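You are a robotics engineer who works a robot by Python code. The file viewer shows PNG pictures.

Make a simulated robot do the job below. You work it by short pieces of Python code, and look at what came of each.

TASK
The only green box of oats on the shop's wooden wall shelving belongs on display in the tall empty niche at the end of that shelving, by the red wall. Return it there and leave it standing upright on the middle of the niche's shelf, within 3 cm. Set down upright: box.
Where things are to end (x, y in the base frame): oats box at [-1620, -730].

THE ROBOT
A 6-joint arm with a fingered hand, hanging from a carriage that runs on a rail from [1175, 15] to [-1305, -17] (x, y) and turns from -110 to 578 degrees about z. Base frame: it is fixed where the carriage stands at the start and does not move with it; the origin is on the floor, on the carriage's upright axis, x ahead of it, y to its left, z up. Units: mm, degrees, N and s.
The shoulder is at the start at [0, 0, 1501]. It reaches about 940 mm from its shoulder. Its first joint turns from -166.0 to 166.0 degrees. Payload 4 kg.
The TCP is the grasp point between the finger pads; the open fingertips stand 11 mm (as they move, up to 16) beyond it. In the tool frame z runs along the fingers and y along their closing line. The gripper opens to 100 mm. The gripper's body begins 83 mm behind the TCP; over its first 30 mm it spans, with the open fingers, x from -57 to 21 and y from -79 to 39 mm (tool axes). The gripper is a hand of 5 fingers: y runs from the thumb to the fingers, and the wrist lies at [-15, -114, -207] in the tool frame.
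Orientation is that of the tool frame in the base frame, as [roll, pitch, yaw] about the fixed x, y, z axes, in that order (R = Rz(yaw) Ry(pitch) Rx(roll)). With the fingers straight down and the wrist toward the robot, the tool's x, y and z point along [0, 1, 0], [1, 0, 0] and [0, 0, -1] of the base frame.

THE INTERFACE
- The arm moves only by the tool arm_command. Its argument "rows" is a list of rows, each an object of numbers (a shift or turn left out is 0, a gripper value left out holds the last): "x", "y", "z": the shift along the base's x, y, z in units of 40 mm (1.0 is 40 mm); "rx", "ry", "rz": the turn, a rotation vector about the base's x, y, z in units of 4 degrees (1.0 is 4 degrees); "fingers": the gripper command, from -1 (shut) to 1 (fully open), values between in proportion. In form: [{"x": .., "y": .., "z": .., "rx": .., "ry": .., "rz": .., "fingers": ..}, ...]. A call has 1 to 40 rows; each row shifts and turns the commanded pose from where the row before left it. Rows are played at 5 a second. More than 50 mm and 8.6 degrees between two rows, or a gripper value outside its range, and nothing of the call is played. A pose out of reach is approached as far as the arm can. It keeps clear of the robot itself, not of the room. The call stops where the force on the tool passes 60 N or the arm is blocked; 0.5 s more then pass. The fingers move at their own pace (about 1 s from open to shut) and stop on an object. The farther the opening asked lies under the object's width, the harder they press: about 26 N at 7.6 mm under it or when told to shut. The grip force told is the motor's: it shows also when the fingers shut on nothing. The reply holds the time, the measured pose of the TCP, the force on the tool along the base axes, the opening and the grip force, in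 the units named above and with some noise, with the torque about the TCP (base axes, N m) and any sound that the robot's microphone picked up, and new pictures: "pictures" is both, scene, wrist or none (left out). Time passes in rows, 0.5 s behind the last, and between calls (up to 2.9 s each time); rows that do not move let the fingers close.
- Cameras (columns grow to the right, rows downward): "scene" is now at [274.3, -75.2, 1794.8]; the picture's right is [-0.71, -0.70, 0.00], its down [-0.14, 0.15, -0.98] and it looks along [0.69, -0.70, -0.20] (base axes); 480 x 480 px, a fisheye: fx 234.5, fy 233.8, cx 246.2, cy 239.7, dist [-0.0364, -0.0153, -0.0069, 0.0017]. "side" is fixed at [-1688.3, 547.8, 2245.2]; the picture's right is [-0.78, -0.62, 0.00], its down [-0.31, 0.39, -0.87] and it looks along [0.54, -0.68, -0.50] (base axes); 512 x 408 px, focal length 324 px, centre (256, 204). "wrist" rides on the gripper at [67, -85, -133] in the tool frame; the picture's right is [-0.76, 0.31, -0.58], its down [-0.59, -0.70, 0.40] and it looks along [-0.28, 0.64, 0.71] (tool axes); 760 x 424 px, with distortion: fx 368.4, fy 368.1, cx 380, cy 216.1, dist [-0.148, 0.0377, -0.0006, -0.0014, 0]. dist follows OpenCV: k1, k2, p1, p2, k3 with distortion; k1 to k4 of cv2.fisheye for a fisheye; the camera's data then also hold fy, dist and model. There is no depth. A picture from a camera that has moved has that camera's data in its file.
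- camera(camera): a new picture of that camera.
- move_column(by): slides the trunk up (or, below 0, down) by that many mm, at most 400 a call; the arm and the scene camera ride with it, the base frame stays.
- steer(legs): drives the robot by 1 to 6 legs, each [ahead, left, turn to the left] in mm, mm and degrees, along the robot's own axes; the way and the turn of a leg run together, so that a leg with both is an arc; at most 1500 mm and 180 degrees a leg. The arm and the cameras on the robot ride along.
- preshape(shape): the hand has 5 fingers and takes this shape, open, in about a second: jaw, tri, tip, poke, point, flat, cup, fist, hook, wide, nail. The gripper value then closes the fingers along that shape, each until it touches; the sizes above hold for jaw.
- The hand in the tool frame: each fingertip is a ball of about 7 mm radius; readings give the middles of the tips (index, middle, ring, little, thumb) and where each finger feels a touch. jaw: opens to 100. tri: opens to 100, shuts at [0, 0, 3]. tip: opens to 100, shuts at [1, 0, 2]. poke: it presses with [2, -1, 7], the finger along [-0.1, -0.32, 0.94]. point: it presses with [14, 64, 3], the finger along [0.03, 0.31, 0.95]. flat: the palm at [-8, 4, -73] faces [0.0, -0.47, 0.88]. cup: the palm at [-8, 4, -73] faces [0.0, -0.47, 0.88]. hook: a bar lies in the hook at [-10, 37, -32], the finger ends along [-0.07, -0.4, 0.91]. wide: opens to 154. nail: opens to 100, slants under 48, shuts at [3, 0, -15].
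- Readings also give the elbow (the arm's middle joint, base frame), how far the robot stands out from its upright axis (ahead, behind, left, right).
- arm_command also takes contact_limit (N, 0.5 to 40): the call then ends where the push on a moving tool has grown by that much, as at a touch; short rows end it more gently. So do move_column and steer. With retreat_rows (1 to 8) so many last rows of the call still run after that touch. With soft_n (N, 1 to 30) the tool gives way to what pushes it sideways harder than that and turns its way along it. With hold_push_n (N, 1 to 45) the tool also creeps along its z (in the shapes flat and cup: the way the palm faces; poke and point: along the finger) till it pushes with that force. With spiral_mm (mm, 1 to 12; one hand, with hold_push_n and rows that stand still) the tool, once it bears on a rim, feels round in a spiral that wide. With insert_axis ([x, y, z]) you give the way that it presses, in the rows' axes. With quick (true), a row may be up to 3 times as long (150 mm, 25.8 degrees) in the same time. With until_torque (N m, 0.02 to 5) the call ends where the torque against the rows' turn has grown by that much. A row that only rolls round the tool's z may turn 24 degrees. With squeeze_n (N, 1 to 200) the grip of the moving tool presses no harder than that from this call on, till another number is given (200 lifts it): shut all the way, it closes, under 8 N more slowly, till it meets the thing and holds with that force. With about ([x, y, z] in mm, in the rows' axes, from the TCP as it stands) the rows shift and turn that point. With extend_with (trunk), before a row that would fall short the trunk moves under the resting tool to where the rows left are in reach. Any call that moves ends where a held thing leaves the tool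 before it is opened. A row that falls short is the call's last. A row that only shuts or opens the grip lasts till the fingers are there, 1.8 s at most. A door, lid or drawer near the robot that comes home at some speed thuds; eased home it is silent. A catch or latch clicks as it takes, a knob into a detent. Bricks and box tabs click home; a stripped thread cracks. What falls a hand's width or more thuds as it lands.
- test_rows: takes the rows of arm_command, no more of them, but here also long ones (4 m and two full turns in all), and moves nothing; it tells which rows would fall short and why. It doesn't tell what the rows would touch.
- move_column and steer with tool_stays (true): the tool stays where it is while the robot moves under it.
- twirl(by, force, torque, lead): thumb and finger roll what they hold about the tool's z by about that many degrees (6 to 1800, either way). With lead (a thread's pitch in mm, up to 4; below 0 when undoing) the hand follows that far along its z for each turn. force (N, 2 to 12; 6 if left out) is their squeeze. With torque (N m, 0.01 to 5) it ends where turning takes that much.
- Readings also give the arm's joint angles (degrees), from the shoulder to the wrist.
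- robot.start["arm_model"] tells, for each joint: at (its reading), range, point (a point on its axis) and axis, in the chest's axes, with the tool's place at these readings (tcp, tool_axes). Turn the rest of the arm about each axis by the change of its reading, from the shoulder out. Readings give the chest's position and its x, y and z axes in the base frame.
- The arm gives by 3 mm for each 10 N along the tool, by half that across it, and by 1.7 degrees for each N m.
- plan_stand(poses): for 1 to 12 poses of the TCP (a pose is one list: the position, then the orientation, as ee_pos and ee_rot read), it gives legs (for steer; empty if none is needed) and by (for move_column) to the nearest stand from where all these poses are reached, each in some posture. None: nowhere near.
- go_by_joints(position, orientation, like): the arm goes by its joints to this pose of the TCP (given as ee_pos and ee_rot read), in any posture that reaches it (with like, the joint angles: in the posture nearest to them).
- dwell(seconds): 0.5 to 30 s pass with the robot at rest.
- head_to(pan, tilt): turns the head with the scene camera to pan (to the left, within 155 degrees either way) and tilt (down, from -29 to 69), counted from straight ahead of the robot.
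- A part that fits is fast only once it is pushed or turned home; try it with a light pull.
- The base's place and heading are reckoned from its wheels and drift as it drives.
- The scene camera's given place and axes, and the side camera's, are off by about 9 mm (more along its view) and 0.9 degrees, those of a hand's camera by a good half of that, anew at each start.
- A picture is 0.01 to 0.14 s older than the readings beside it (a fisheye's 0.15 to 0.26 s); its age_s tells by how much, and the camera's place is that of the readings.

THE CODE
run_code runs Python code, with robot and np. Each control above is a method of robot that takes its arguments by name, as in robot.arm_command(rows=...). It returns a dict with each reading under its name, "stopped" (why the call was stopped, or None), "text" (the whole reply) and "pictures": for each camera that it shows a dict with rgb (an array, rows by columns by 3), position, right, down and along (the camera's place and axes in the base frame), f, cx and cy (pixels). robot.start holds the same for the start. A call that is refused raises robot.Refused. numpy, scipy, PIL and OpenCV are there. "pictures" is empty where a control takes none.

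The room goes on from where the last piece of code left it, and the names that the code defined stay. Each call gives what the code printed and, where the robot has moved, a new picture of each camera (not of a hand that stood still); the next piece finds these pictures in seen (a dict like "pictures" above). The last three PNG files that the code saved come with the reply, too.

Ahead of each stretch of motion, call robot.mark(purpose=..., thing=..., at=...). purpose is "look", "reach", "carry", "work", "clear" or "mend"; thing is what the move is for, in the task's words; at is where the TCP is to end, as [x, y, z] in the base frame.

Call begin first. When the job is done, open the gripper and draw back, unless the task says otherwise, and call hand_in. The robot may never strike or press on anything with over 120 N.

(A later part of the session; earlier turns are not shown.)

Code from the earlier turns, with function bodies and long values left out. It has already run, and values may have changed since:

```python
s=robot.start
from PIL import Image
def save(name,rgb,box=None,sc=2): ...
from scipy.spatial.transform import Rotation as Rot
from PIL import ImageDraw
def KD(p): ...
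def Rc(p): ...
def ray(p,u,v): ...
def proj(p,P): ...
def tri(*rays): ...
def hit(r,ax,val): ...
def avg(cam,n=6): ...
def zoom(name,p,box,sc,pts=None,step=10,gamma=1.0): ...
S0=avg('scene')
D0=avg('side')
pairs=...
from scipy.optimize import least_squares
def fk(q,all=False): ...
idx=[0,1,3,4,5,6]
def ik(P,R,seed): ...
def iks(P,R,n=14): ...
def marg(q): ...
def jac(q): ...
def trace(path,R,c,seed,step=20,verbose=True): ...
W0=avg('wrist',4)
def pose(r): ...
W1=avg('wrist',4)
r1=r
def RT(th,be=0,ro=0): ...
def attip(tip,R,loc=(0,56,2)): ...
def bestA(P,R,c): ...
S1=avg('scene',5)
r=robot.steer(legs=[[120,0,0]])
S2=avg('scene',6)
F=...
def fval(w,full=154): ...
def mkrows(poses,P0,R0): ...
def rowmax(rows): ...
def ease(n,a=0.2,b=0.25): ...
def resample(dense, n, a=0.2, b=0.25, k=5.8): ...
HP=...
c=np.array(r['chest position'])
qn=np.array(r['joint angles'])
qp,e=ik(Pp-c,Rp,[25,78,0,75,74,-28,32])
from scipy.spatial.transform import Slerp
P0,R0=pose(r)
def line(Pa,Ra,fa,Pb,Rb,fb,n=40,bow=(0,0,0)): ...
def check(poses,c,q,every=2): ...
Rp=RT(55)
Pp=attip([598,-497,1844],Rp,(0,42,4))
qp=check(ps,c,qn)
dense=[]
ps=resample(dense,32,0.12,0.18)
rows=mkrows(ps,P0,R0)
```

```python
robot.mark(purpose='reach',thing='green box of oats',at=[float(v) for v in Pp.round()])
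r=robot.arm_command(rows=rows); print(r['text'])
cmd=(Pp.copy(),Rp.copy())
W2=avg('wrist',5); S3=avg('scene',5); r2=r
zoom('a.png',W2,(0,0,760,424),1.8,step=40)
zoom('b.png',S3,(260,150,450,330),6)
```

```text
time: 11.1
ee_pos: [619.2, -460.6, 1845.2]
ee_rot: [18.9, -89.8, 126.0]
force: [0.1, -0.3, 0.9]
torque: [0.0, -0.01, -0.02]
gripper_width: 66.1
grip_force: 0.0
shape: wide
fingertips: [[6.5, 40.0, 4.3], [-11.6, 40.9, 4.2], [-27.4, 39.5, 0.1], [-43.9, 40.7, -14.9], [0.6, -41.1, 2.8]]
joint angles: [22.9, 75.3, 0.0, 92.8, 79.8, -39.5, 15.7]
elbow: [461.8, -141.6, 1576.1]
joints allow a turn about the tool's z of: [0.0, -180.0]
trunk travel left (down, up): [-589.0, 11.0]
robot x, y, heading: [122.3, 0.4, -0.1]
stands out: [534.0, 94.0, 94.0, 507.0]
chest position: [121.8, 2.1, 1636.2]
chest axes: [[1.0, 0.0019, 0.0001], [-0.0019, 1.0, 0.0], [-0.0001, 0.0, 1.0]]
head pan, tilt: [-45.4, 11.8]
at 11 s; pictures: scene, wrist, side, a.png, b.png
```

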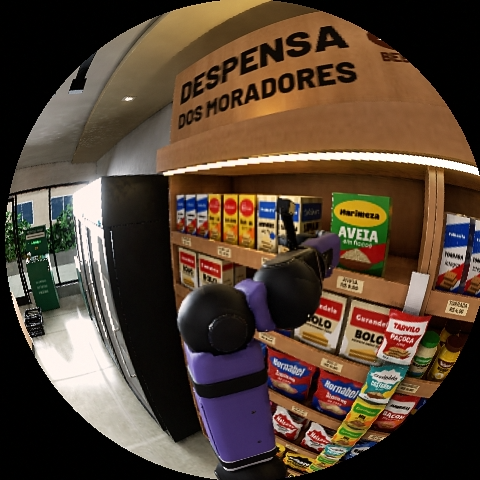

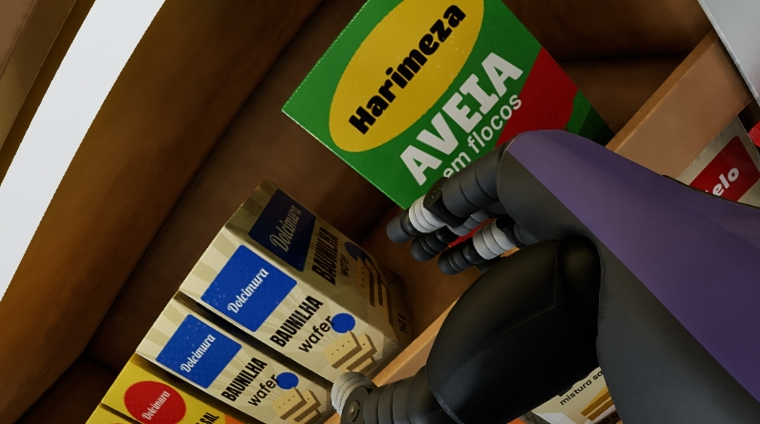

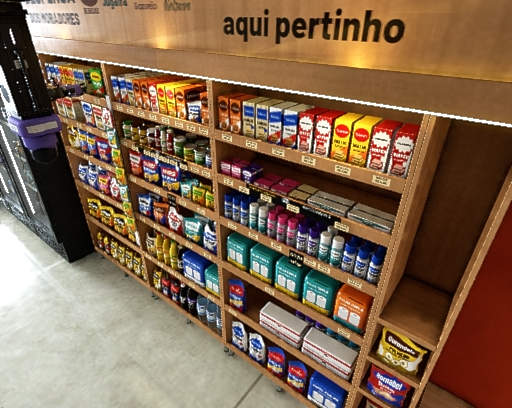

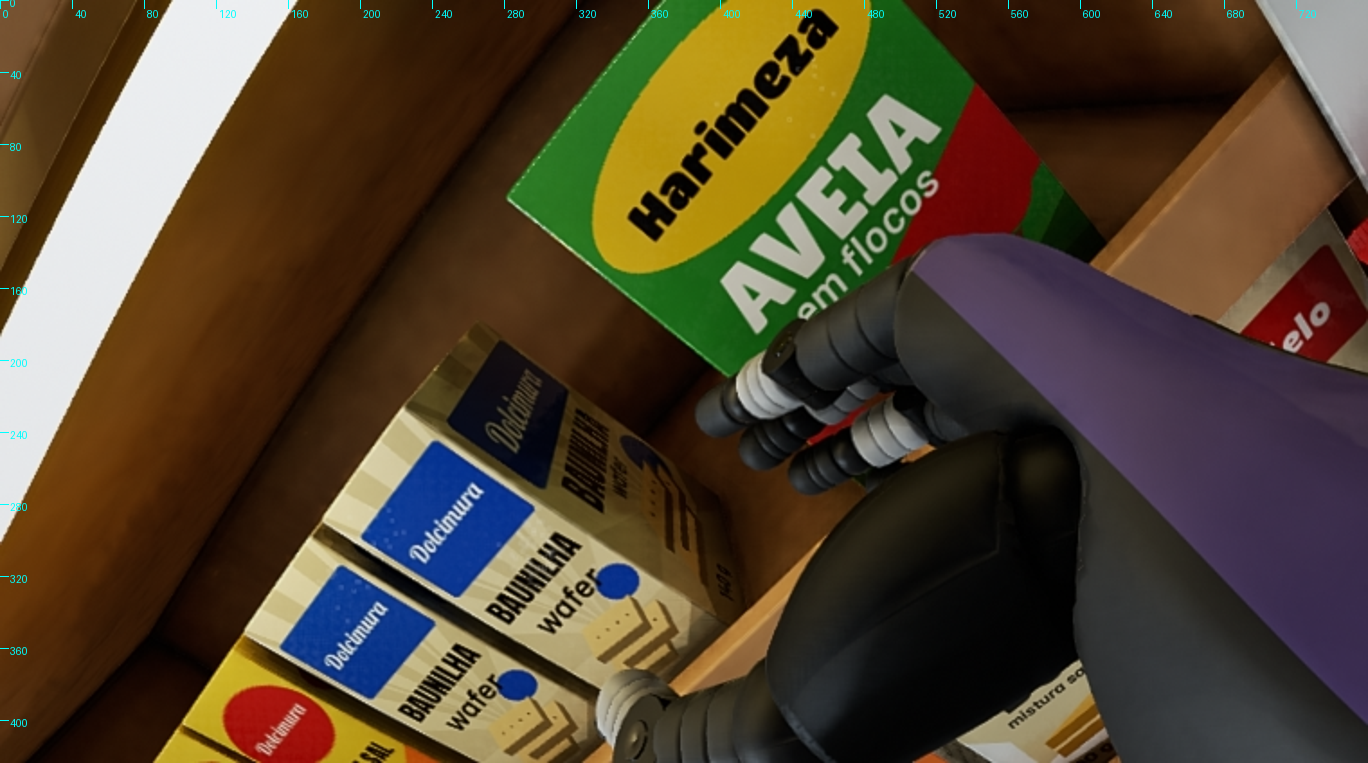

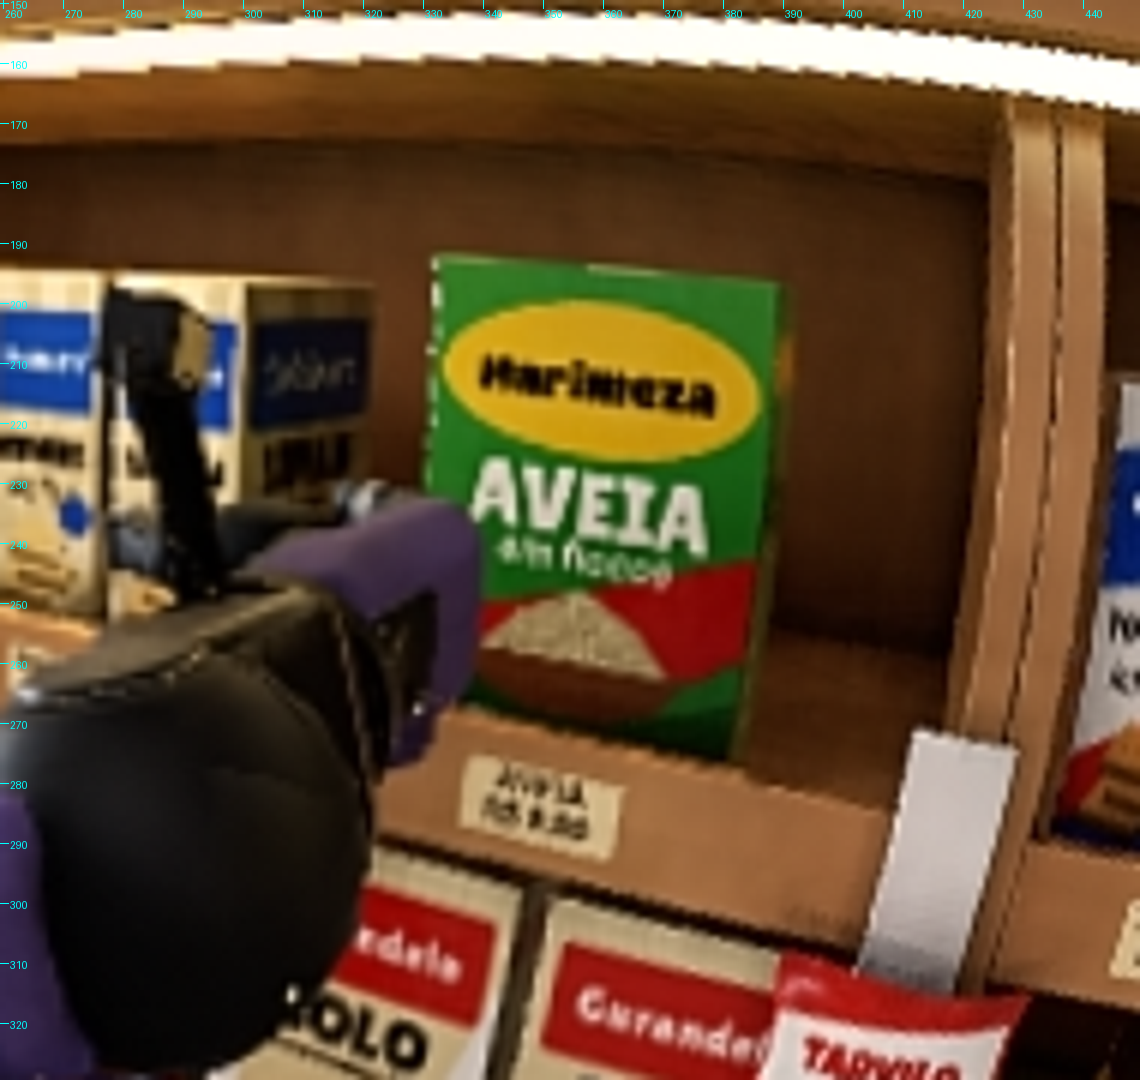

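```python
def wc(p):
    p=dict(p); p['position']=p['position']-p['right']*4.0-p['down']*2.8; return p
Wc=wc(W2); P,R=pose(r2); tips=np.array(r2['fingertips'])@R.T+P; print(tips, Wc['position'])
print(proj(Wc,tips))
print('TL',tri(ray(Wc,281.5,110),ray(S3,331.8,191.6),ray(S0,286.8,138.5)))
print('redR',tri(ray(Wc,542,46),ray(S2,386,243),ray(S0,337,175.3)))
print('nbTR',tri(ray(Wc,224,226),ray(S2,300,195.2),ray(S0,261,146.7)))
for yy in(-555,-563,-571):
    print(yy,'TL',hit(ray(Wc,281.5,110),1,yy),'Ledge',hit(ray(Wc,403,208),1,yy),'top',hit(ray(Wc,368,0),1,yy),'Redge',hit(ray(Wc,500,0),1,yy),hit(ray(Wc,542,46),1,yy),hit(ray(Wc,614,134),1,yy),'nb',hit(ray(Wc,224,226),1,yy),hit(ray(Wc,400,342),1,yy))
for yy in (-525,-533,-541): print(yy,'lip front top',hit(ray(Wc,617,152),1,yy),hit(ray(Wc,716,38),1,yy),hit(ray(Wc,378,382),1,yy),'lip bottom',hit(ray(Wc,738,115),1,yy))
print('lip rear top',hit(ray(Wc,607,145),2,1772),hit(ray(Wc,712,31),2,1772))
print('nb bottom',hit(ray(Wc,414,338),0,697),hit(ray(Wc,399,278),0,697),hit(ray(Wc,266,179),0,697))
cam=R.T@(Wc['position']-P)
print('camera body in scene',proj(S3,Wc['position']),'knuckle',proj(S3,P+R@[10,35,-80]),proj(S3,tips))
zoom('a.png',W2,(300,150,520,424),4,proj(Wc,tips),gamma=.6,step=20)
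```

```text
[[ 599.7 -495.8 1851.8]
 [ 599.1 -496.5 1833.7]
 [ 596.6 -493.1 1817.8]
 [ 583.7 -485.5 1801.3]
 [ 645.1 -428.6 1845.8]] [ 558.5 -315.1 1915.8]
[[393.6 226.8]
 [418.7 244.7]
 [443.5 260.1]
 [484.2 266.2]
 [349.6 378.2]]
TL (array([ 599.7, -543.6, 1934. ]), [4.6, 4.3, 4.4])
redR (array([ 467.8, -538.7, 1840.6]), [4.4, 5.4, 5.3])
nbTR (array([ 690.7, -555.5, 1922.5]), [3.3, 2.1, 2.4])
-555 TL [ 598.  -555.  1938.1] Ledge [ 598.5 -555.  1834.9] top [ 513.2 -555.  1938.2] Redge [ 457.4 -555.  1878. ] [ 457.1 -555.  1837.6] [ 457.7 -555.  1751.7] nb [ 686.9 -555.  1923.4] [ 686.2 -555.  1759.3]
-563 TL [ 599.3 -563.  1938.8] Ledge [ 599.8 -563.  1832.2] top [ 511.7 -563.  1938.9] Redge [ 454.  -563.  1876.8] [ 453.8 -563.  1835. ] [ 454.3 -563.  1746.2] nb [ 691.2 -563.  1923.7] [ 690.5 -563.  1754.1]
-571 TL [ 600.6 -571.  1939.6] Ledge [ 601.1 -571.  1829.5] top [ 510.2 -571.  1939.7] Redge [ 450.6 -571.  1875.5] [ 450.4 -571.  1832.4] [ 451.  -571.  1740.7] nb [ 695.5 -571.  1924. ] [ 694.7 -571.  1748.9]
-525 lip front top [ 476.  -525.  1761.1] [ 380.8 -525.  1763.8] [ 709.  -525.  1766.6] lip bottom [ 394.  -525.  1707.1]
-533 lip front top [ 472.9 -533.  1755.2] [ 374. -533. 1758.] [ 714.8 -533.  1760.9] lip bottom [ 387.7 -533.  1699.1]
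-541 lip front top [ 469.7 -541.  1749.3] [ 367.2 -541.  1752.2] [ 720.5 -541.  1755.2] lip bottom [ 381.4 -541.  1691.2]
lip rear top [ 479.1 -522.8 1772. ] [ 383.7 -521.4 1772. ]
nb bottom [ 697.  -597.2 1724. ] [ 697.  -714.5 1723.4] [ 697.  -719.3 1922.3]
camera body in scene [[290.8 203.6]] knuckle [[343.5 239.6]] [[322.7 232.7]
 [322.6 241.5]
 [322.4 249.6]
 [325.7 259.4]
 [285.3 237. ]]
at 11 s; pictures: a.png
```

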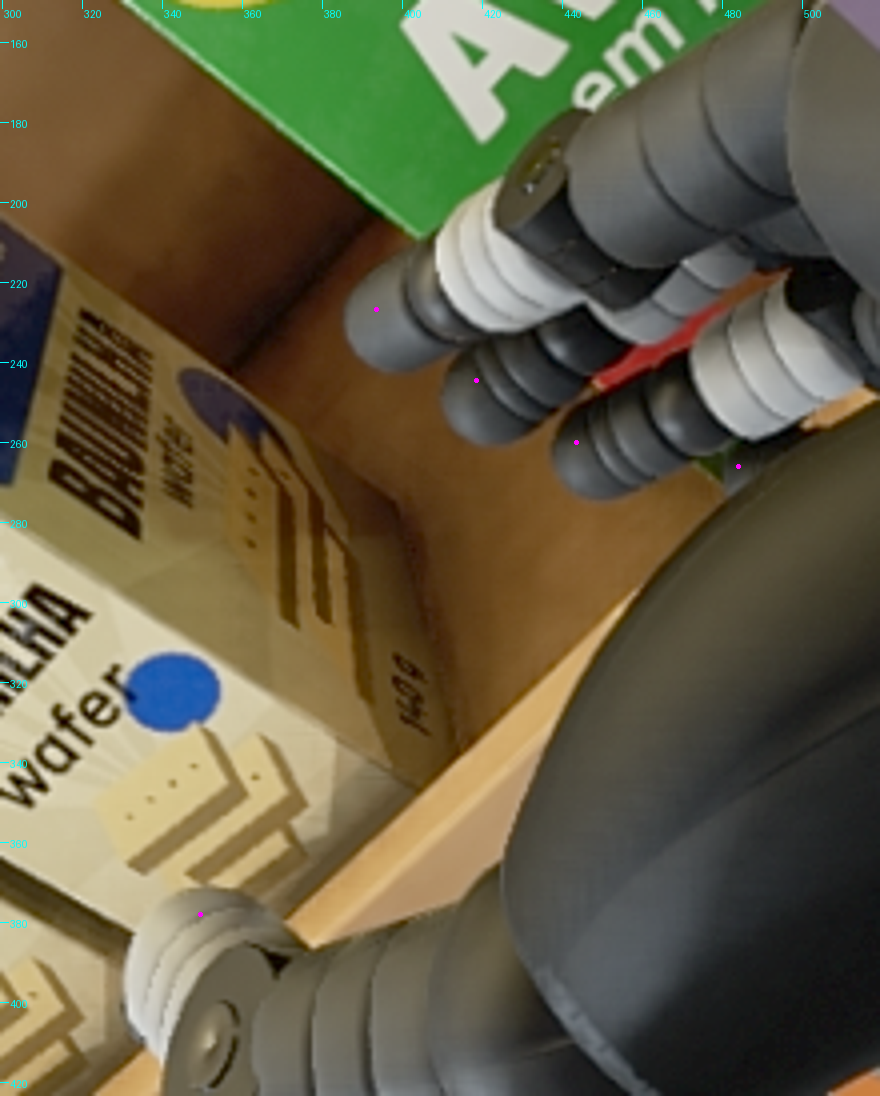

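```python
def adj(p,e):
    p=dict(p);Rk=Rc(p);p['position']=np.array(p['position'])+Rk@e[:3]
    Rn=Rk@Rot.from_rotvec(np.radians(e[3:6])).as_matrix();p['right'],p['down'],p['along']=Rn.T
    return p
obs={k:[('s',p,uv) for p,uv in zip((S0,S1,S2),v)] for k,v in F.items()}
obs['TL'].append(('w',W2,(281.5,110)));obs['redR'].append(('w',W2,(542,46)));obs['nbTR'].append(('w',W2,(224,226)))
obs['nbBack']=[('s',S2,(321.5,196.7)),('w',W2,(266,179))]
obs['nbBlue']=[('s',S0,(259.8,152.5)),('s',S1,(259.3,201)),('s',S2,(299,203.3)),('w',W2,(242,244))]
obs['redR2']=[('s',S0,(336.7,192)),('s',S1,(332.7,251.3)),('s',S2,(383.7,260.5)),('w',W2,(579,90))]
obs['logoL']=[('s',S0,(288.6,153)),('s',S1,(288.2,205.5)),('s',S2,(334,210)),('w',W2,(341,147))]
for k,kk in (('TL','boxTL'),('TR','boxTR'),('tag','tag'),('stripTL','stripTL'),('stripTR','stripTR'),('torrTL','torrTL')): obs[k].append(('d',D0,pairs[kk][1]))
names=list(obs); X0=np.array([tri(*[ray(p,*uv) for _,p,uv in obs[k]])[0] for k in names])
known=[]
for p,rr,uvs in ((W0,s,[(410.5,204.5),(430,223),(456,237)]),(W1,r1,[(445,157.5),(460.5,180.5),(483,199)]),(W2,r2,[(397.5,230),(421.5,248.5),(448.5,262.5)])):
    P,R=pose(rr)
    for t,uv in zip(np.array(rr['fingertips'])[:3]@R.T+P,uvs): known.append(('w',p,uv,t,2.5))
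def res(x):
    E={'s':x[:6],'w':x[6:12],'d':x[12:18]};X=x[18:].reshape(-1,3);o=[x[:6]/[6,6,11,.6,.6,.6],x[6:12]/[3.5,3.5,6,.35,.35,.35],x[12:18]/[6,6,11,.6,.6,.6]]
    for k,Pt in zip(names,X):
        for cam,p,uv in obs[k]: o.append((proj(adj(p,E[cam]),Pt)[0]-uv)/(1.2 if cam=='w' else .6))
    for cam,p,uv,t,sg in known: o.append((proj(adj(p,E[cam]),t)[0]-uv)/sg)
    g=dict(zip(names,X))
    o.append([(g['TL'][2]-g['TR'][2])/1,(g['TRback'][2]-g['TR'][2])/1,(g['nbBack'][2]-g['nbTR'][2])/1])
    o.append((g['redR'][:2]-g['TR'][:2])/1);o.append((g['redR2'][:2]-g['TR'][:2])/1);o.append((g['redL'][:2]-g['TL'][:2])/1)
    return np.concatenate(o)
sol=least_squares(res,np.r_[np.zeros(18),X0.ravel()]);ES,EW,ED=sol.x[:6],sol.x[6:12],sol.x[12:18]
print(ES,EW,ED,np.sqrt(np.mean(sol.fun**2)))
sd=np.sqrt(np.diag(np.linalg.inv(sol.jac.T@sol.jac)))
for k,Pt,d in zip(names,sol.x[18:].reshape(-1,3),sd[18:].reshape(-1,3)): print(k,Pt,d)
Wc=adj(W2,EW);Sc=adj(S2,ES)
for yy in (-512,-520,-528): print(yy,'lip',hit(ray(Wc,617,152),1,yy),hit(ray(Wc,378,382),1,yy),hit(ray(adj(S0,ES),311,203.5),1,yy),'div',hit(ray(Sc,426,220),1,yy))
xx=sol.x[18:].reshape(-1,3)[names.index('nbTR')][0]
print('shelf',hit(ray(Wc,414,338),0,xx),hit(ray(Wc,399,276),0,xx))
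```

```text
[ -7.    5.3 -17.    0.2   0.9  -0.3] [-3.5 -2.9  4.4  0.2 -0.2  0. ] [ 0.   0.9  1.5 -0.2 -0.1 -0.3] 0.5719979460074224
TL [ 596.8 -548.4 1936.4] [1.2 4.1 1.5]
TR [ 462.1 -549.8 1935.8] [1.1 3.2 1.5]
TRback [ 460.9 -600.1 1935. ] [2.1 6.3 1.6]
redR [ 462.2 -549.6 1839.8] [1.  3.2 1.5]
redL [ 596.8 -548.4 1798.6] [1.5 4.2 1.8]
peak [ 532.  -551.3 1818.1] [2.6 6.  1.8]
tag [ 524.5 -518.  1745.2] [2.2 4.9 1.9]
stripTL [ 390.6 -515.2 1801.1] [1.5 4.5 1.7]
stripTR [ 351.8 -517.3 1800.8] [1.5 4.5 1.7]
nbTR [ 681.1 -546.7 1922.9] [3.7 6.9 1.5]
torrTL [ 328.3 -548.2 1920. ] [1.5 4.5 1.7]
nbBack [ 676.2 -660.3 1922.4] [ 7.5 19.5  1.7]
nbBlue [ 682.9 -544.3 1905.8] [3.7 6.8 1.5]
redR2 [ 462.5 -549.6 1801.4] [1.  3.2 1.6]
logoL [ 591.5 -548.1 1895.5] [1.2 4.5 1.5]
-512 lip [ 483.9 -512.  1773.4] [ 697.2 -512.  1778.8] [ 507.7 -512.  1772.9] div [ 376.5 -512.  1901. ]
-520 lip [ 480.8 -520.  1767.6] [ 702.9 -520.  1773.2] [ 512.  -520.  1772.5] div [ 376.3 -520.  1900.6]
-528 lip [ 477.7 -528.  1761.7] [ 708.6 -528.  1767.6] [ 516.2 -528.  1772.2] div [ 376.1 -528.  1900.1]
shelf [ 681.1 -567.7 1747.3] [ 681.1 -676.  1746.3]
at 11 s; pictures: none, as the robot has not moved
```

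```python
def toolcam(p,rr,E):
    P,R=pose(rr);p=adj(p,E);p['position']=R.T@(p['position']-P)
    for k in('right','down','along'): p[k]=R.T@p[k]
    return p
Wt=toolcam(W2,r2,EW);print(Wt['position'])
for nm,uv,x in [('pip154',(474,129),14),('pip100',(439,177),14),('pip66',(434,192),14),('dist66 grey',(424,215),6),('prox66 a',(457,197),6),('prox66 b',(495,178),6),('prox100 b',(495,170),6),('prox154',(497,143),6),
 ('th pip66',(353,410),9),('th prox a',(385,408),0),('th prox b',(425,398),0),('thenar a',(455,375),0),('thenar b',(500,335),0),('thenar c',(560,300),0)]:
    P_=hit(ray(Wt,*uv),0,x);print(nm,P_,'dist',np.linalg.norm(P_-Wt['position']).round())
St=toolcam(S3,r2,ES)
for nm,uv,a in [('knuckle',(339.5,240),-43),('knuckle low',(338,262),-50),('plate',(331,268),-80),('bottom',(327,277),-60),('cuff right',(324.5,268),-135),('cuff top',(305,247),-135),('ball right',(321,290),-234),('ball bottom',(285,328),-234),('cam top',(285,197),-157)]:
    o,d=ray(St,*uv);av=np.array([0,.6,.8]);Q=o+d*(a-o@av)/(d@av);print(nm,Q,'b',round(Q@[0,.8,-.6],1))
zoom('a.png',W2,(300,110,760,424),2.6,gamma=.45,step=20)
zoom('b.png',S3,(170,180,360,400),5,gamma=.5)
```

```text
[  69.5  -81.  -130.3]
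pip154 [ 14.   66.8 -53.1] dist 176.0
pip100 [ 14.   44.7 -35.8] dist 167.0
pip66 [ 14.   34.6 -35.6] dist 159.0
dist66 grey [  6.   36.4 -19.7] dist 173.0
prox66 a [  6.   34.7 -41.7] dist 159.0
prox66 b [  6.   31.8 -62.8] dist 146.0
prox100 b [  6.   37.3 -62.1] dist 151.0
prox154 [  6.   57.3 -60.9] dist 167.0
th pip66 [  9.  -55.1 -22.1] dist 127.0
th prox a [  0.  -50.7 -25.4] dist 129.0
th prox b [  0.  -48.1 -43.8] dist 116.0
thenar a [  0.  -42.  -54.2] dist 110.0
thenar b [  0.  -32.3 -68.3] dist 105.0
thenar c [  0.  -26.6 -86.1] dist 99.0
knuckle [  5.8  35.2 -80.2] b 76.3
knuckle low [-32.5  32.3 -86.7] b 77.8
plate [ -35.5    6.6 -105. ] b 68.3
bottom [-59.5  13.3 -85. ] b 61.6
cuff right [ -19.1  -31.  -145.5] b 62.5
cuff top [   8.4  -55.8 -126.9] b 31.4
ball right [ -11.1  -83.4 -229.9] b 71.2
ball bottom [ -65.5 -111.2 -209.1] b 36.5
cam top [  78.3  -89.7 -129. ] b 5.7
at 11 s; pictures: a.png, b.png
```

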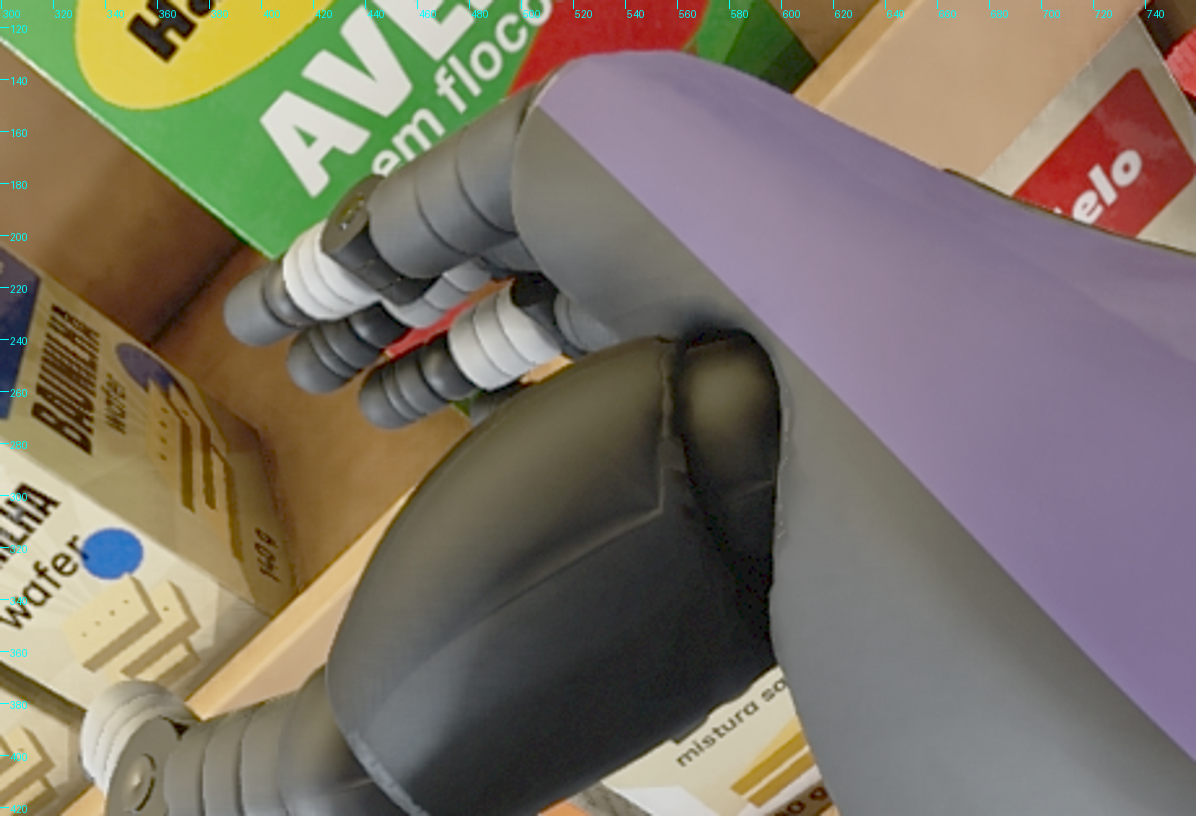

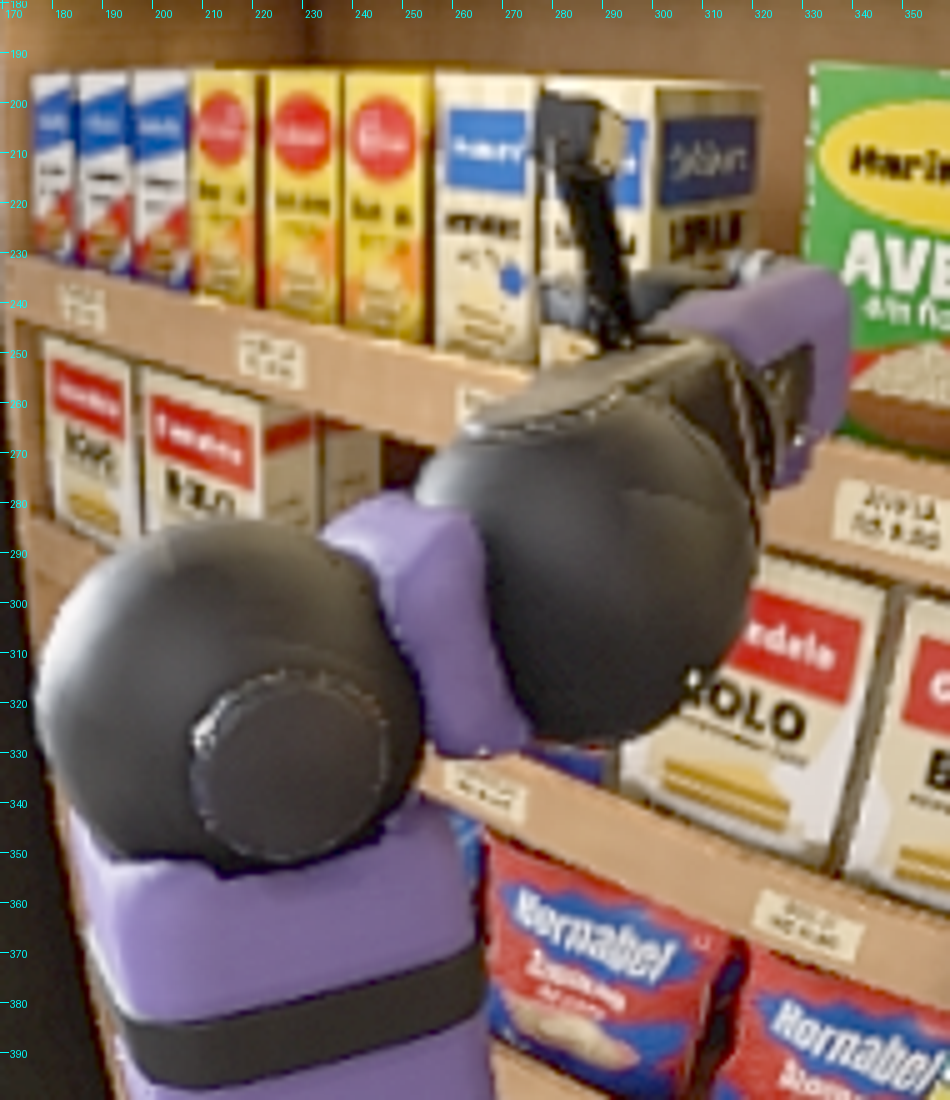

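```python
def hand2d(wf,wt):
    ws=[0,50,66,100,154]
    K=np.array([27,-73.]);a=np.radians(np.interp(wf,ws,[-2,8,13,26,60]));PIP=K+40*np.array([np.sin(a),np.cos(a)])
    tip=np.array([wf/2+7,np.interp(wf,[0,66,100,125,154],[4,4,3,-4,-17])])
    C=[(*(K+(PIP-K)*t),9.5) for t in np.linspace(0,1,14)]+[(*(PIP+(tip-PIP)*t),9.5-2.5*t) for t in np.linspace(.07,1,14)]
    n1=len(C)
    Rt=np.array([-25,-88.]);tt=np.array([-wt/2-7,np.interp(wt,[0,66,100,125,154],[3,3,3,-3,-13])])
    g=np.radians(np.interp(wt,ws,[13,3.5,0,-7,-24]));M=np.array([[np.cos(g),np.sin(g)],[-np.sin(g),np.cos(g)]])
    mc=Rt+M@(np.array([-42,-55])-Rt);pp=Rt+M@(np.array([-52,-21])-Rt)
    C+=[(*(Rt+(mc-Rt)*t),17.5) for t in np.linspace(0,1,6)]+[(*(mc+(pp-mc)*t),10) for t in np.linspace(.2,1,6)]+[(*(pp+(tt-pp)*t),9.5-2.5*t) for t in np.linspace(.2,1,5)]
    n2=len(C)
    C+=[(*(np.array([25,-77])+np.array([-40,-21])*t),12) for t in np.linspace(0,1,10)]
    return np.array(C),n1,n2
def sim(th,tcp,w0,muf,mus=.6,m=.3,T=1.6):
    t_=np.radians(th);B=np.array([[-np.cos(t_),np.sin(t_)],[-np.sin(t_),-np.cos(t_)]])
    x=np.array([529.5,-574.5,0.]);v=np.zeros(3);hs=np.array([67.5,25]);I=m*(135**2+50**2)/12;dt=2.5e-4
    cor=np.array([[1,1],[1,-1],[-1,1],[-1,-1]])*hs;w=[w0,w0];C,n1,n2=hand2d(*w);pp=C[:,:2]@B.T+tcp;sp=np.zeros(len(C));ff=ft=0
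    for it in range(int(T/dt)):
        if ff<26:w[0]-=110*dt
        if ft<26:w[1]-=110*dt
        C,_,_=hand2d(*w);p=C[:,:2]@B.T+tcp;vh=(p-pp)/dt;pp=p
        cs,sn=np.cos(x[2]),np.sin(x[2]);Rb=np.array([[cs,-sn],[sn,cs]]);l=(p-x[:2])@Rb;cl=np.clip(l,-hs,hs);d=l-cl;dist=np.linalg.norm(d,axis=1)+1e-9;pen=C[:,2]-dist
        Fv=np.zeros(2);Tq=0;ff=ft=0;sp[pen<=0]=0
        for i in np.where(pen>0)[0]:
            n=-(Rb@d[i])/dist[i];tg=np.array([-n[1],n[0]]);rr=Rb@cl[i];vr=vh[i]-(v[:2]+v[2]*np.array([-rr[1],rr[0]]))
            fn=max(0,15*pen[i]+.02*vr@n);sp[i]=np.clip(sp[i]+15*(vr@tg)*dt,-muf*fn,muf*fn);f=fn*n+sp[i]*tg;Fv+=f;Tq+=rr[0]*f[1]-rr[1]*f[0]
            if i<n1:ff+=fn
            elif i<n2:ft+=fn
        rr=cor@Rb.T;vc=v[:2]+v[2]*np.c_[-rr[:,1],rr[:,0]];f=-mus*m*9.81/4*vc/np.sqrt((vc**2).sum(1,keepdims=True)+9)
        Fv+=f.sum(0);Tq+=(rr[:,0]*f[:,1]-rr[:,1]*f[:,0]).sum()
        v+=np.r_[Fv/m,Tq/I]*1000*dt;x+=v*dt
    cw=cor@Rb.T+x[:2]
    return dict(phi=-np.degrees(x[2]),w=w,cw=cw,ct=(cw-tcp)@B,p=p,r=C[:,2],touch=np.where(pen>0)[0])
def draw(o,d,ox,oy,th,tcp,w0):
    f=lambda q:(ox+(700-q[0])*1.1,oy+(q[1]+720)*1.1)
    d.polygon([f(q) for q in o['cw'][[0,1,3,2]]],fill=(0,160,0))
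    d.polygon([f(q) for q in [(597,-549),(597,-600),(462,-600),(462,-549)]],outline=(0,0,0))
    d.polygon([f(q) for q in [(376,-520),(376,-720),(356,-720),(356,-520)]],fill=(150,90,40));d.line([f((700,-529)),f((376,-529))],fill=(150,90,40))
    t_=np.radians(th);B=np.array([[-np.cos(t_),np.sin(t_)],[-np.sin(t_),-np.cos(t_)]]);C,_,_=hand2d(w0,w0)
    for pts,col in ((C[:,:2]@B.T+tcp,(200,200,255)),(o['p'],(0,0,0))):
        for q,rr in zip(pts,o['r']): u,v=f(q);d.ellipse([u-rr*1.1,v-rr*1.1,u+rr*1.1,v+rr*1.1],outline=col)
    d.line([f(B@[.8*b+.6*a,-.6*b+.8*a]+tcp) for a,b in((-40,77),(-55,77),(-80,68),(-135,63),(-200,72))],fill=(255,0,0))
im=Image.new('RGB',(1200,1050),'white');d=ImageDraw.Draw(im)
import time;t0_=time.time()
for i,(th,c1) in enumerate([(55,(36,-28)),(62,(34,-32)),(68,(32,-36))]):
    t_=np.radians(th);B=np.array([[-np.cos(t_),np.sin(t_)],[-np.sin(t_),-np.cos(t_)]]);tcp=np.array([461.5,-600])-B@c1
    for j,mu in enumerate((.7,1.0,1.5)):
        o=sim(th,tcp,125,mu,T=1.0);print(th,tcp,mu,'phi',round(o['phi'],1),'left',round(90-th-o['phi'],1),np.round(o['w']),'C2,C1',o['ct'][2:].ravel(),o['touch']);draw(o,d,400*j,350*i,th,tcp,125)
im.save('a.png');print(time.time()-t0_)
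```

```text
55 [ 505.1 -586.6] 0.7 phi 25.9 left 9.1 [58. 54.] C2,C1 [-22.7 -33.5  26.7 -25.6] [15 16 17 44]
55 [ 505.1 -586.6] 1.0 phi 13.6 left 21.4 [72. 66.] C2,C1 [-15.7 -44.5  30.8 -26.3] [14 15 16 17 44]
55 [ 505.1 -586.6] 1.5 phi 0.7 left 34.3 [92. 88.] C2,C1 [ -4.5 -56.   36.8 -27.8] [14 15 16 44]
62 [ 505.7 -585. ] 0.7 phi 23.1 left 4.9 [56. 51.] C2,C1 [-24.2 -34.2  25.6 -30. ] [13 14 15 16 44]
62 [ 505.7 -585. ] 1.0 phi 10.5 left 17.5 [73. 63.] C2,C1 [-17.7 -46.   30.  -30.9] [13 14 15 44]
62 [ 505.7 -585. ] 1.5 phi 1.2 left 26.8 [83. 80.] C2,C1 [-11.9 -54.3  32.7 -31.7] [12 13 14 15 44]
68 [ 506.9 -583.8] 0.7 phi 20.8 left 1.2 [52. 50.] C2,C1 [-25.9 -35.2  24.1 -34.2] [12 13 14 15 44]
68 [ 506.9 -583.8] 1.0 phi 7.7 left 14.3 [69. 64.] C2,C1 [-20.6 -47.2  27.9 -34.9] [11 12 13 44]
68 [ 506.9 -583.8] 1.5 phi 1.7 left 20.3 [76. 73.] C2,C1 [-17.2 -52.7  29.7 -35.4] [11 12 13 44]
29.17259454727173
at 11 s; pictures: a.png
```

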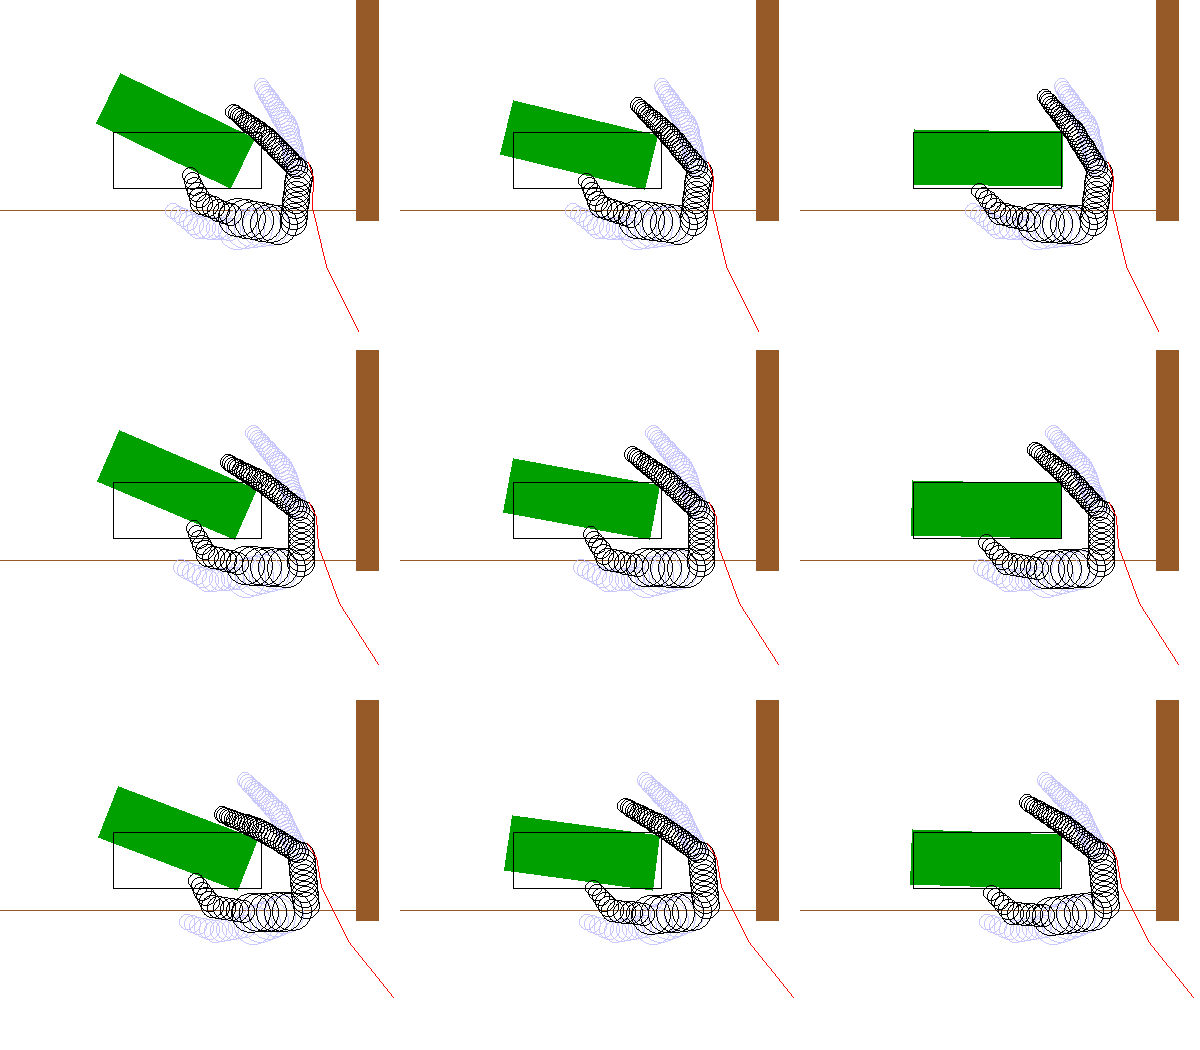

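```python
robot.mark(purpose='reach',thing='green box of oats',at=[507,-584,1868])
r=robot.steer(legs=[[-105,0,0]]); print(r['text'])
W3=avg('wrist',5); S4=avg('scene',5); r3=r
BOX=np.array([[597,-548.5,1936],[462,-549.8,1936],[461.5,-600,1936],[462,-549.8,1840],[462,-549.8,1801],[597,-548.5,1799],[390.6,-515,1801],[376,-520,1850],[376,-520,1900],[376,-520,1810]])
zoom('a.png',W3,(0,0,760,424),1.8,proj(adj(W3,EW),BOX),step=40,gamma=.7)
zoom('b.png',S4,(240,150,430,330),6,proj(adj(S4,ES),BOX))
```

```text
time: 12.5
ee_pos: [515.0, -462.2, 1843.3]
ee_rot: [44.0, -89.8, 100.8]
force: [-0.6, 0.2, -0.5]
torque: [0.0, -0.01, 0.0]
gripper_width: 66.1
grip_force: 0.1
shape: wide
fingertips: [[6.5, 40.0, 4.3], [-11.6, 40.9, 4.2], [-27.4, 39.5, 0.1], [-43.9, 40.7, -14.9], [0.6, -41.1, 2.8]]
joint angles: [22.9, 75.3, 0.0, 92.7, 79.8, -39.5, 15.7]
elbow: [359.5, -141.6, 1580.7]
trunk travel left (down, up): [-589.0, 11.0]
robot x, y, heading: [14.8, 0.8, 0.0]
stands out: [535.0, 94.0, 94.0, 507.0]
chest position: [17.7, 0.2, 1636.8]
chest axes: [[1.0, 0.0, 0.0], [0.0, 1.0, 0.0], [0.0, 0.0, 1.0]]
head pan, tilt: [-45.4, 11.8]
at 13 s; pictures: scene, wrist, side, a.png, b.png
```

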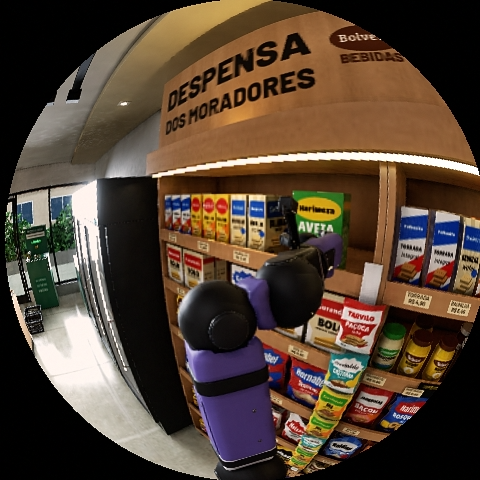

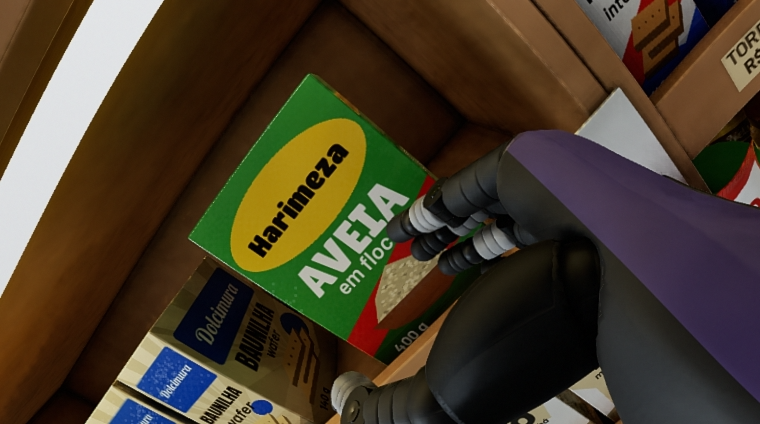

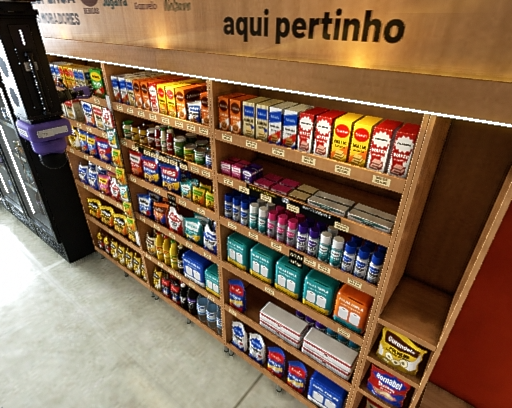

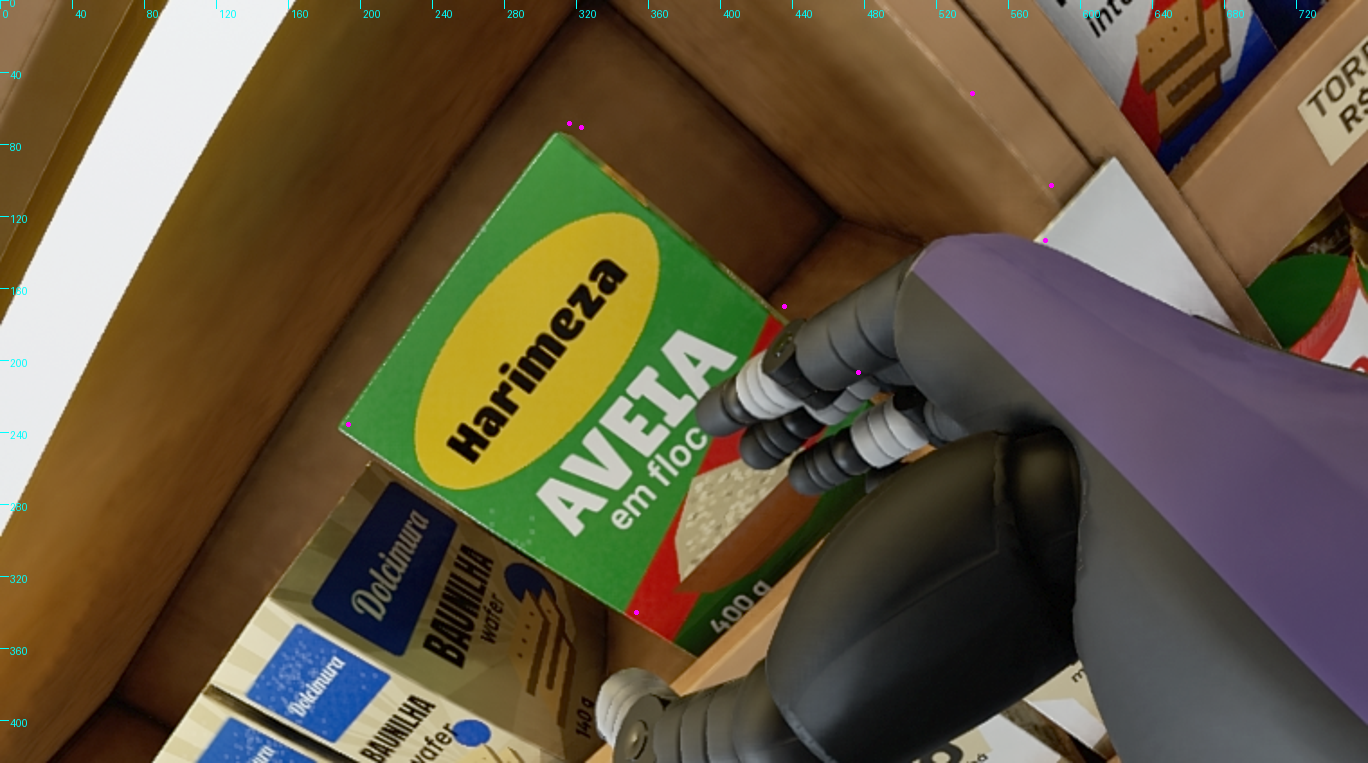

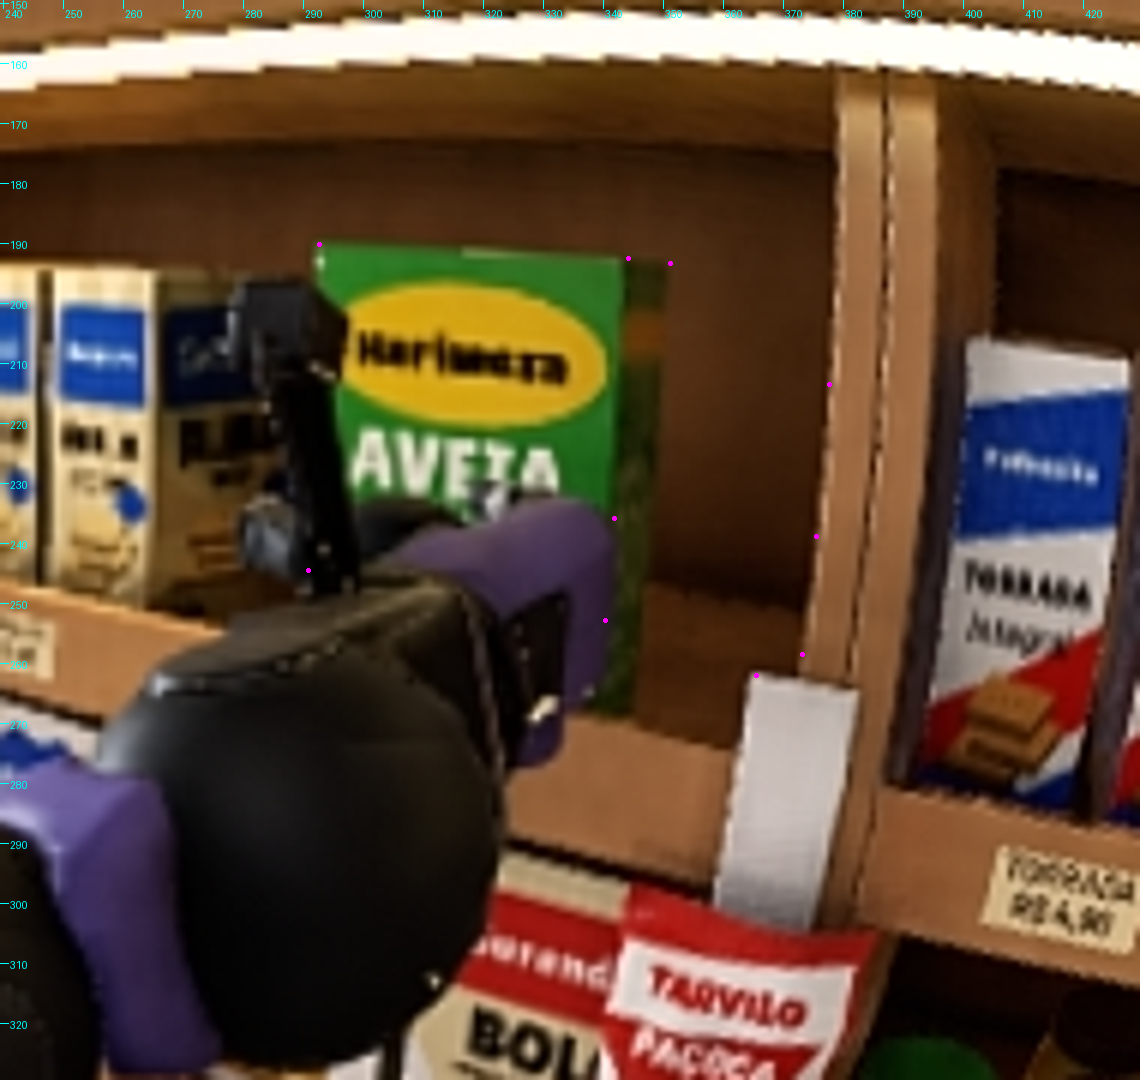

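```python
obs['TL'].append(('w',W3,(188,238.3)));obs['TR'].append(('w',W3,(309.3,72.7)));obs['redR'].append(('w',W3,(427.5,175)));obs['redL'].append(('w',W3,(347,339)))
obs['nbTR'].append(('w',W3,(151,331)));obs['nbBack'].append(('w',W3,(204.5,256)));obs['stripTR'].append(('w',W3,(618.5,87)));obs['TRback'].append(('w',W3,(317,75.5)));obs['peak'].append(('w',W3,(389,264)))
obs['peak'].pop()
for k,uv in (('TL',(292.3,190)),('TR',(343.4,192.4)),('TRback',(350.6,193.5)),('stripTL',(364.5,261.3)),('stripTR',(382.3,264.3))): obs[k].append(('s',S4,uv))
sol=least_squares(res,sol.x);ES,EW,ED=sol.x[:6],sol.x[6:12],sol.x[12:18]
print(ES,EW,ED,np.sqrt(np.mean(sol.fun**2)))
G=dict(zip(names,sol.x[18:].reshape(-1,3)))
for k in G: print(k,G[k])
Wc=adj(W3,EW)
print('div',hit(ray(Wc,540,53),1,-520),hit(ray(adj(S4,ES),377.5,213),1,-520),'led',hit(ray(Wc,95,100),2,1996),hit(ray(Wc,40,215),2,1996))
```

```text
[-10.2   5.1 -13.5   0.3   1.   -0.4] [-3.3 -4.3  4.6 -0.3 -0.3 -0.2] [-0.1  0.6  1.7 -0.1 -0.1 -0.5] 0.8224173051159817
TL [ 598.  -544.6 1936.7]
TR [ 465.9 -546.7 1936.7]
TRback [ 467.2 -604.9 1936.6]
redR [ 465.8 -546.2 1841.8]
redL [ 598.2 -545.3 1801.7]
peak [ 535.9 -552.1 1819.1]
tag [ 528.  -518.2 1746.3]
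stripTL [ 395.1 -515.6 1802.4]
stripTR [ 356.3 -517.5 1802.2]
nbTR [ 677.8 -538.2 1922.5]
torrTL [ 332.2 -547.8 1921.1]
nbBack [ 674.7 -651.4 1922.6]
nbBlue [ 681.  -538.6 1905.9]
redR2 [ 465.1 -546.3 1803.3]
logoL [ 591.3 -541.9 1896.1]
div [ 377.1 -520.  1849.8] [ 380.4 -520.  1902.1] led [ 529.1 -480.8 1996. ] [ 597.7 -484.  1996. ]
at 13 s; pictures: none, as the robot has not moved
```

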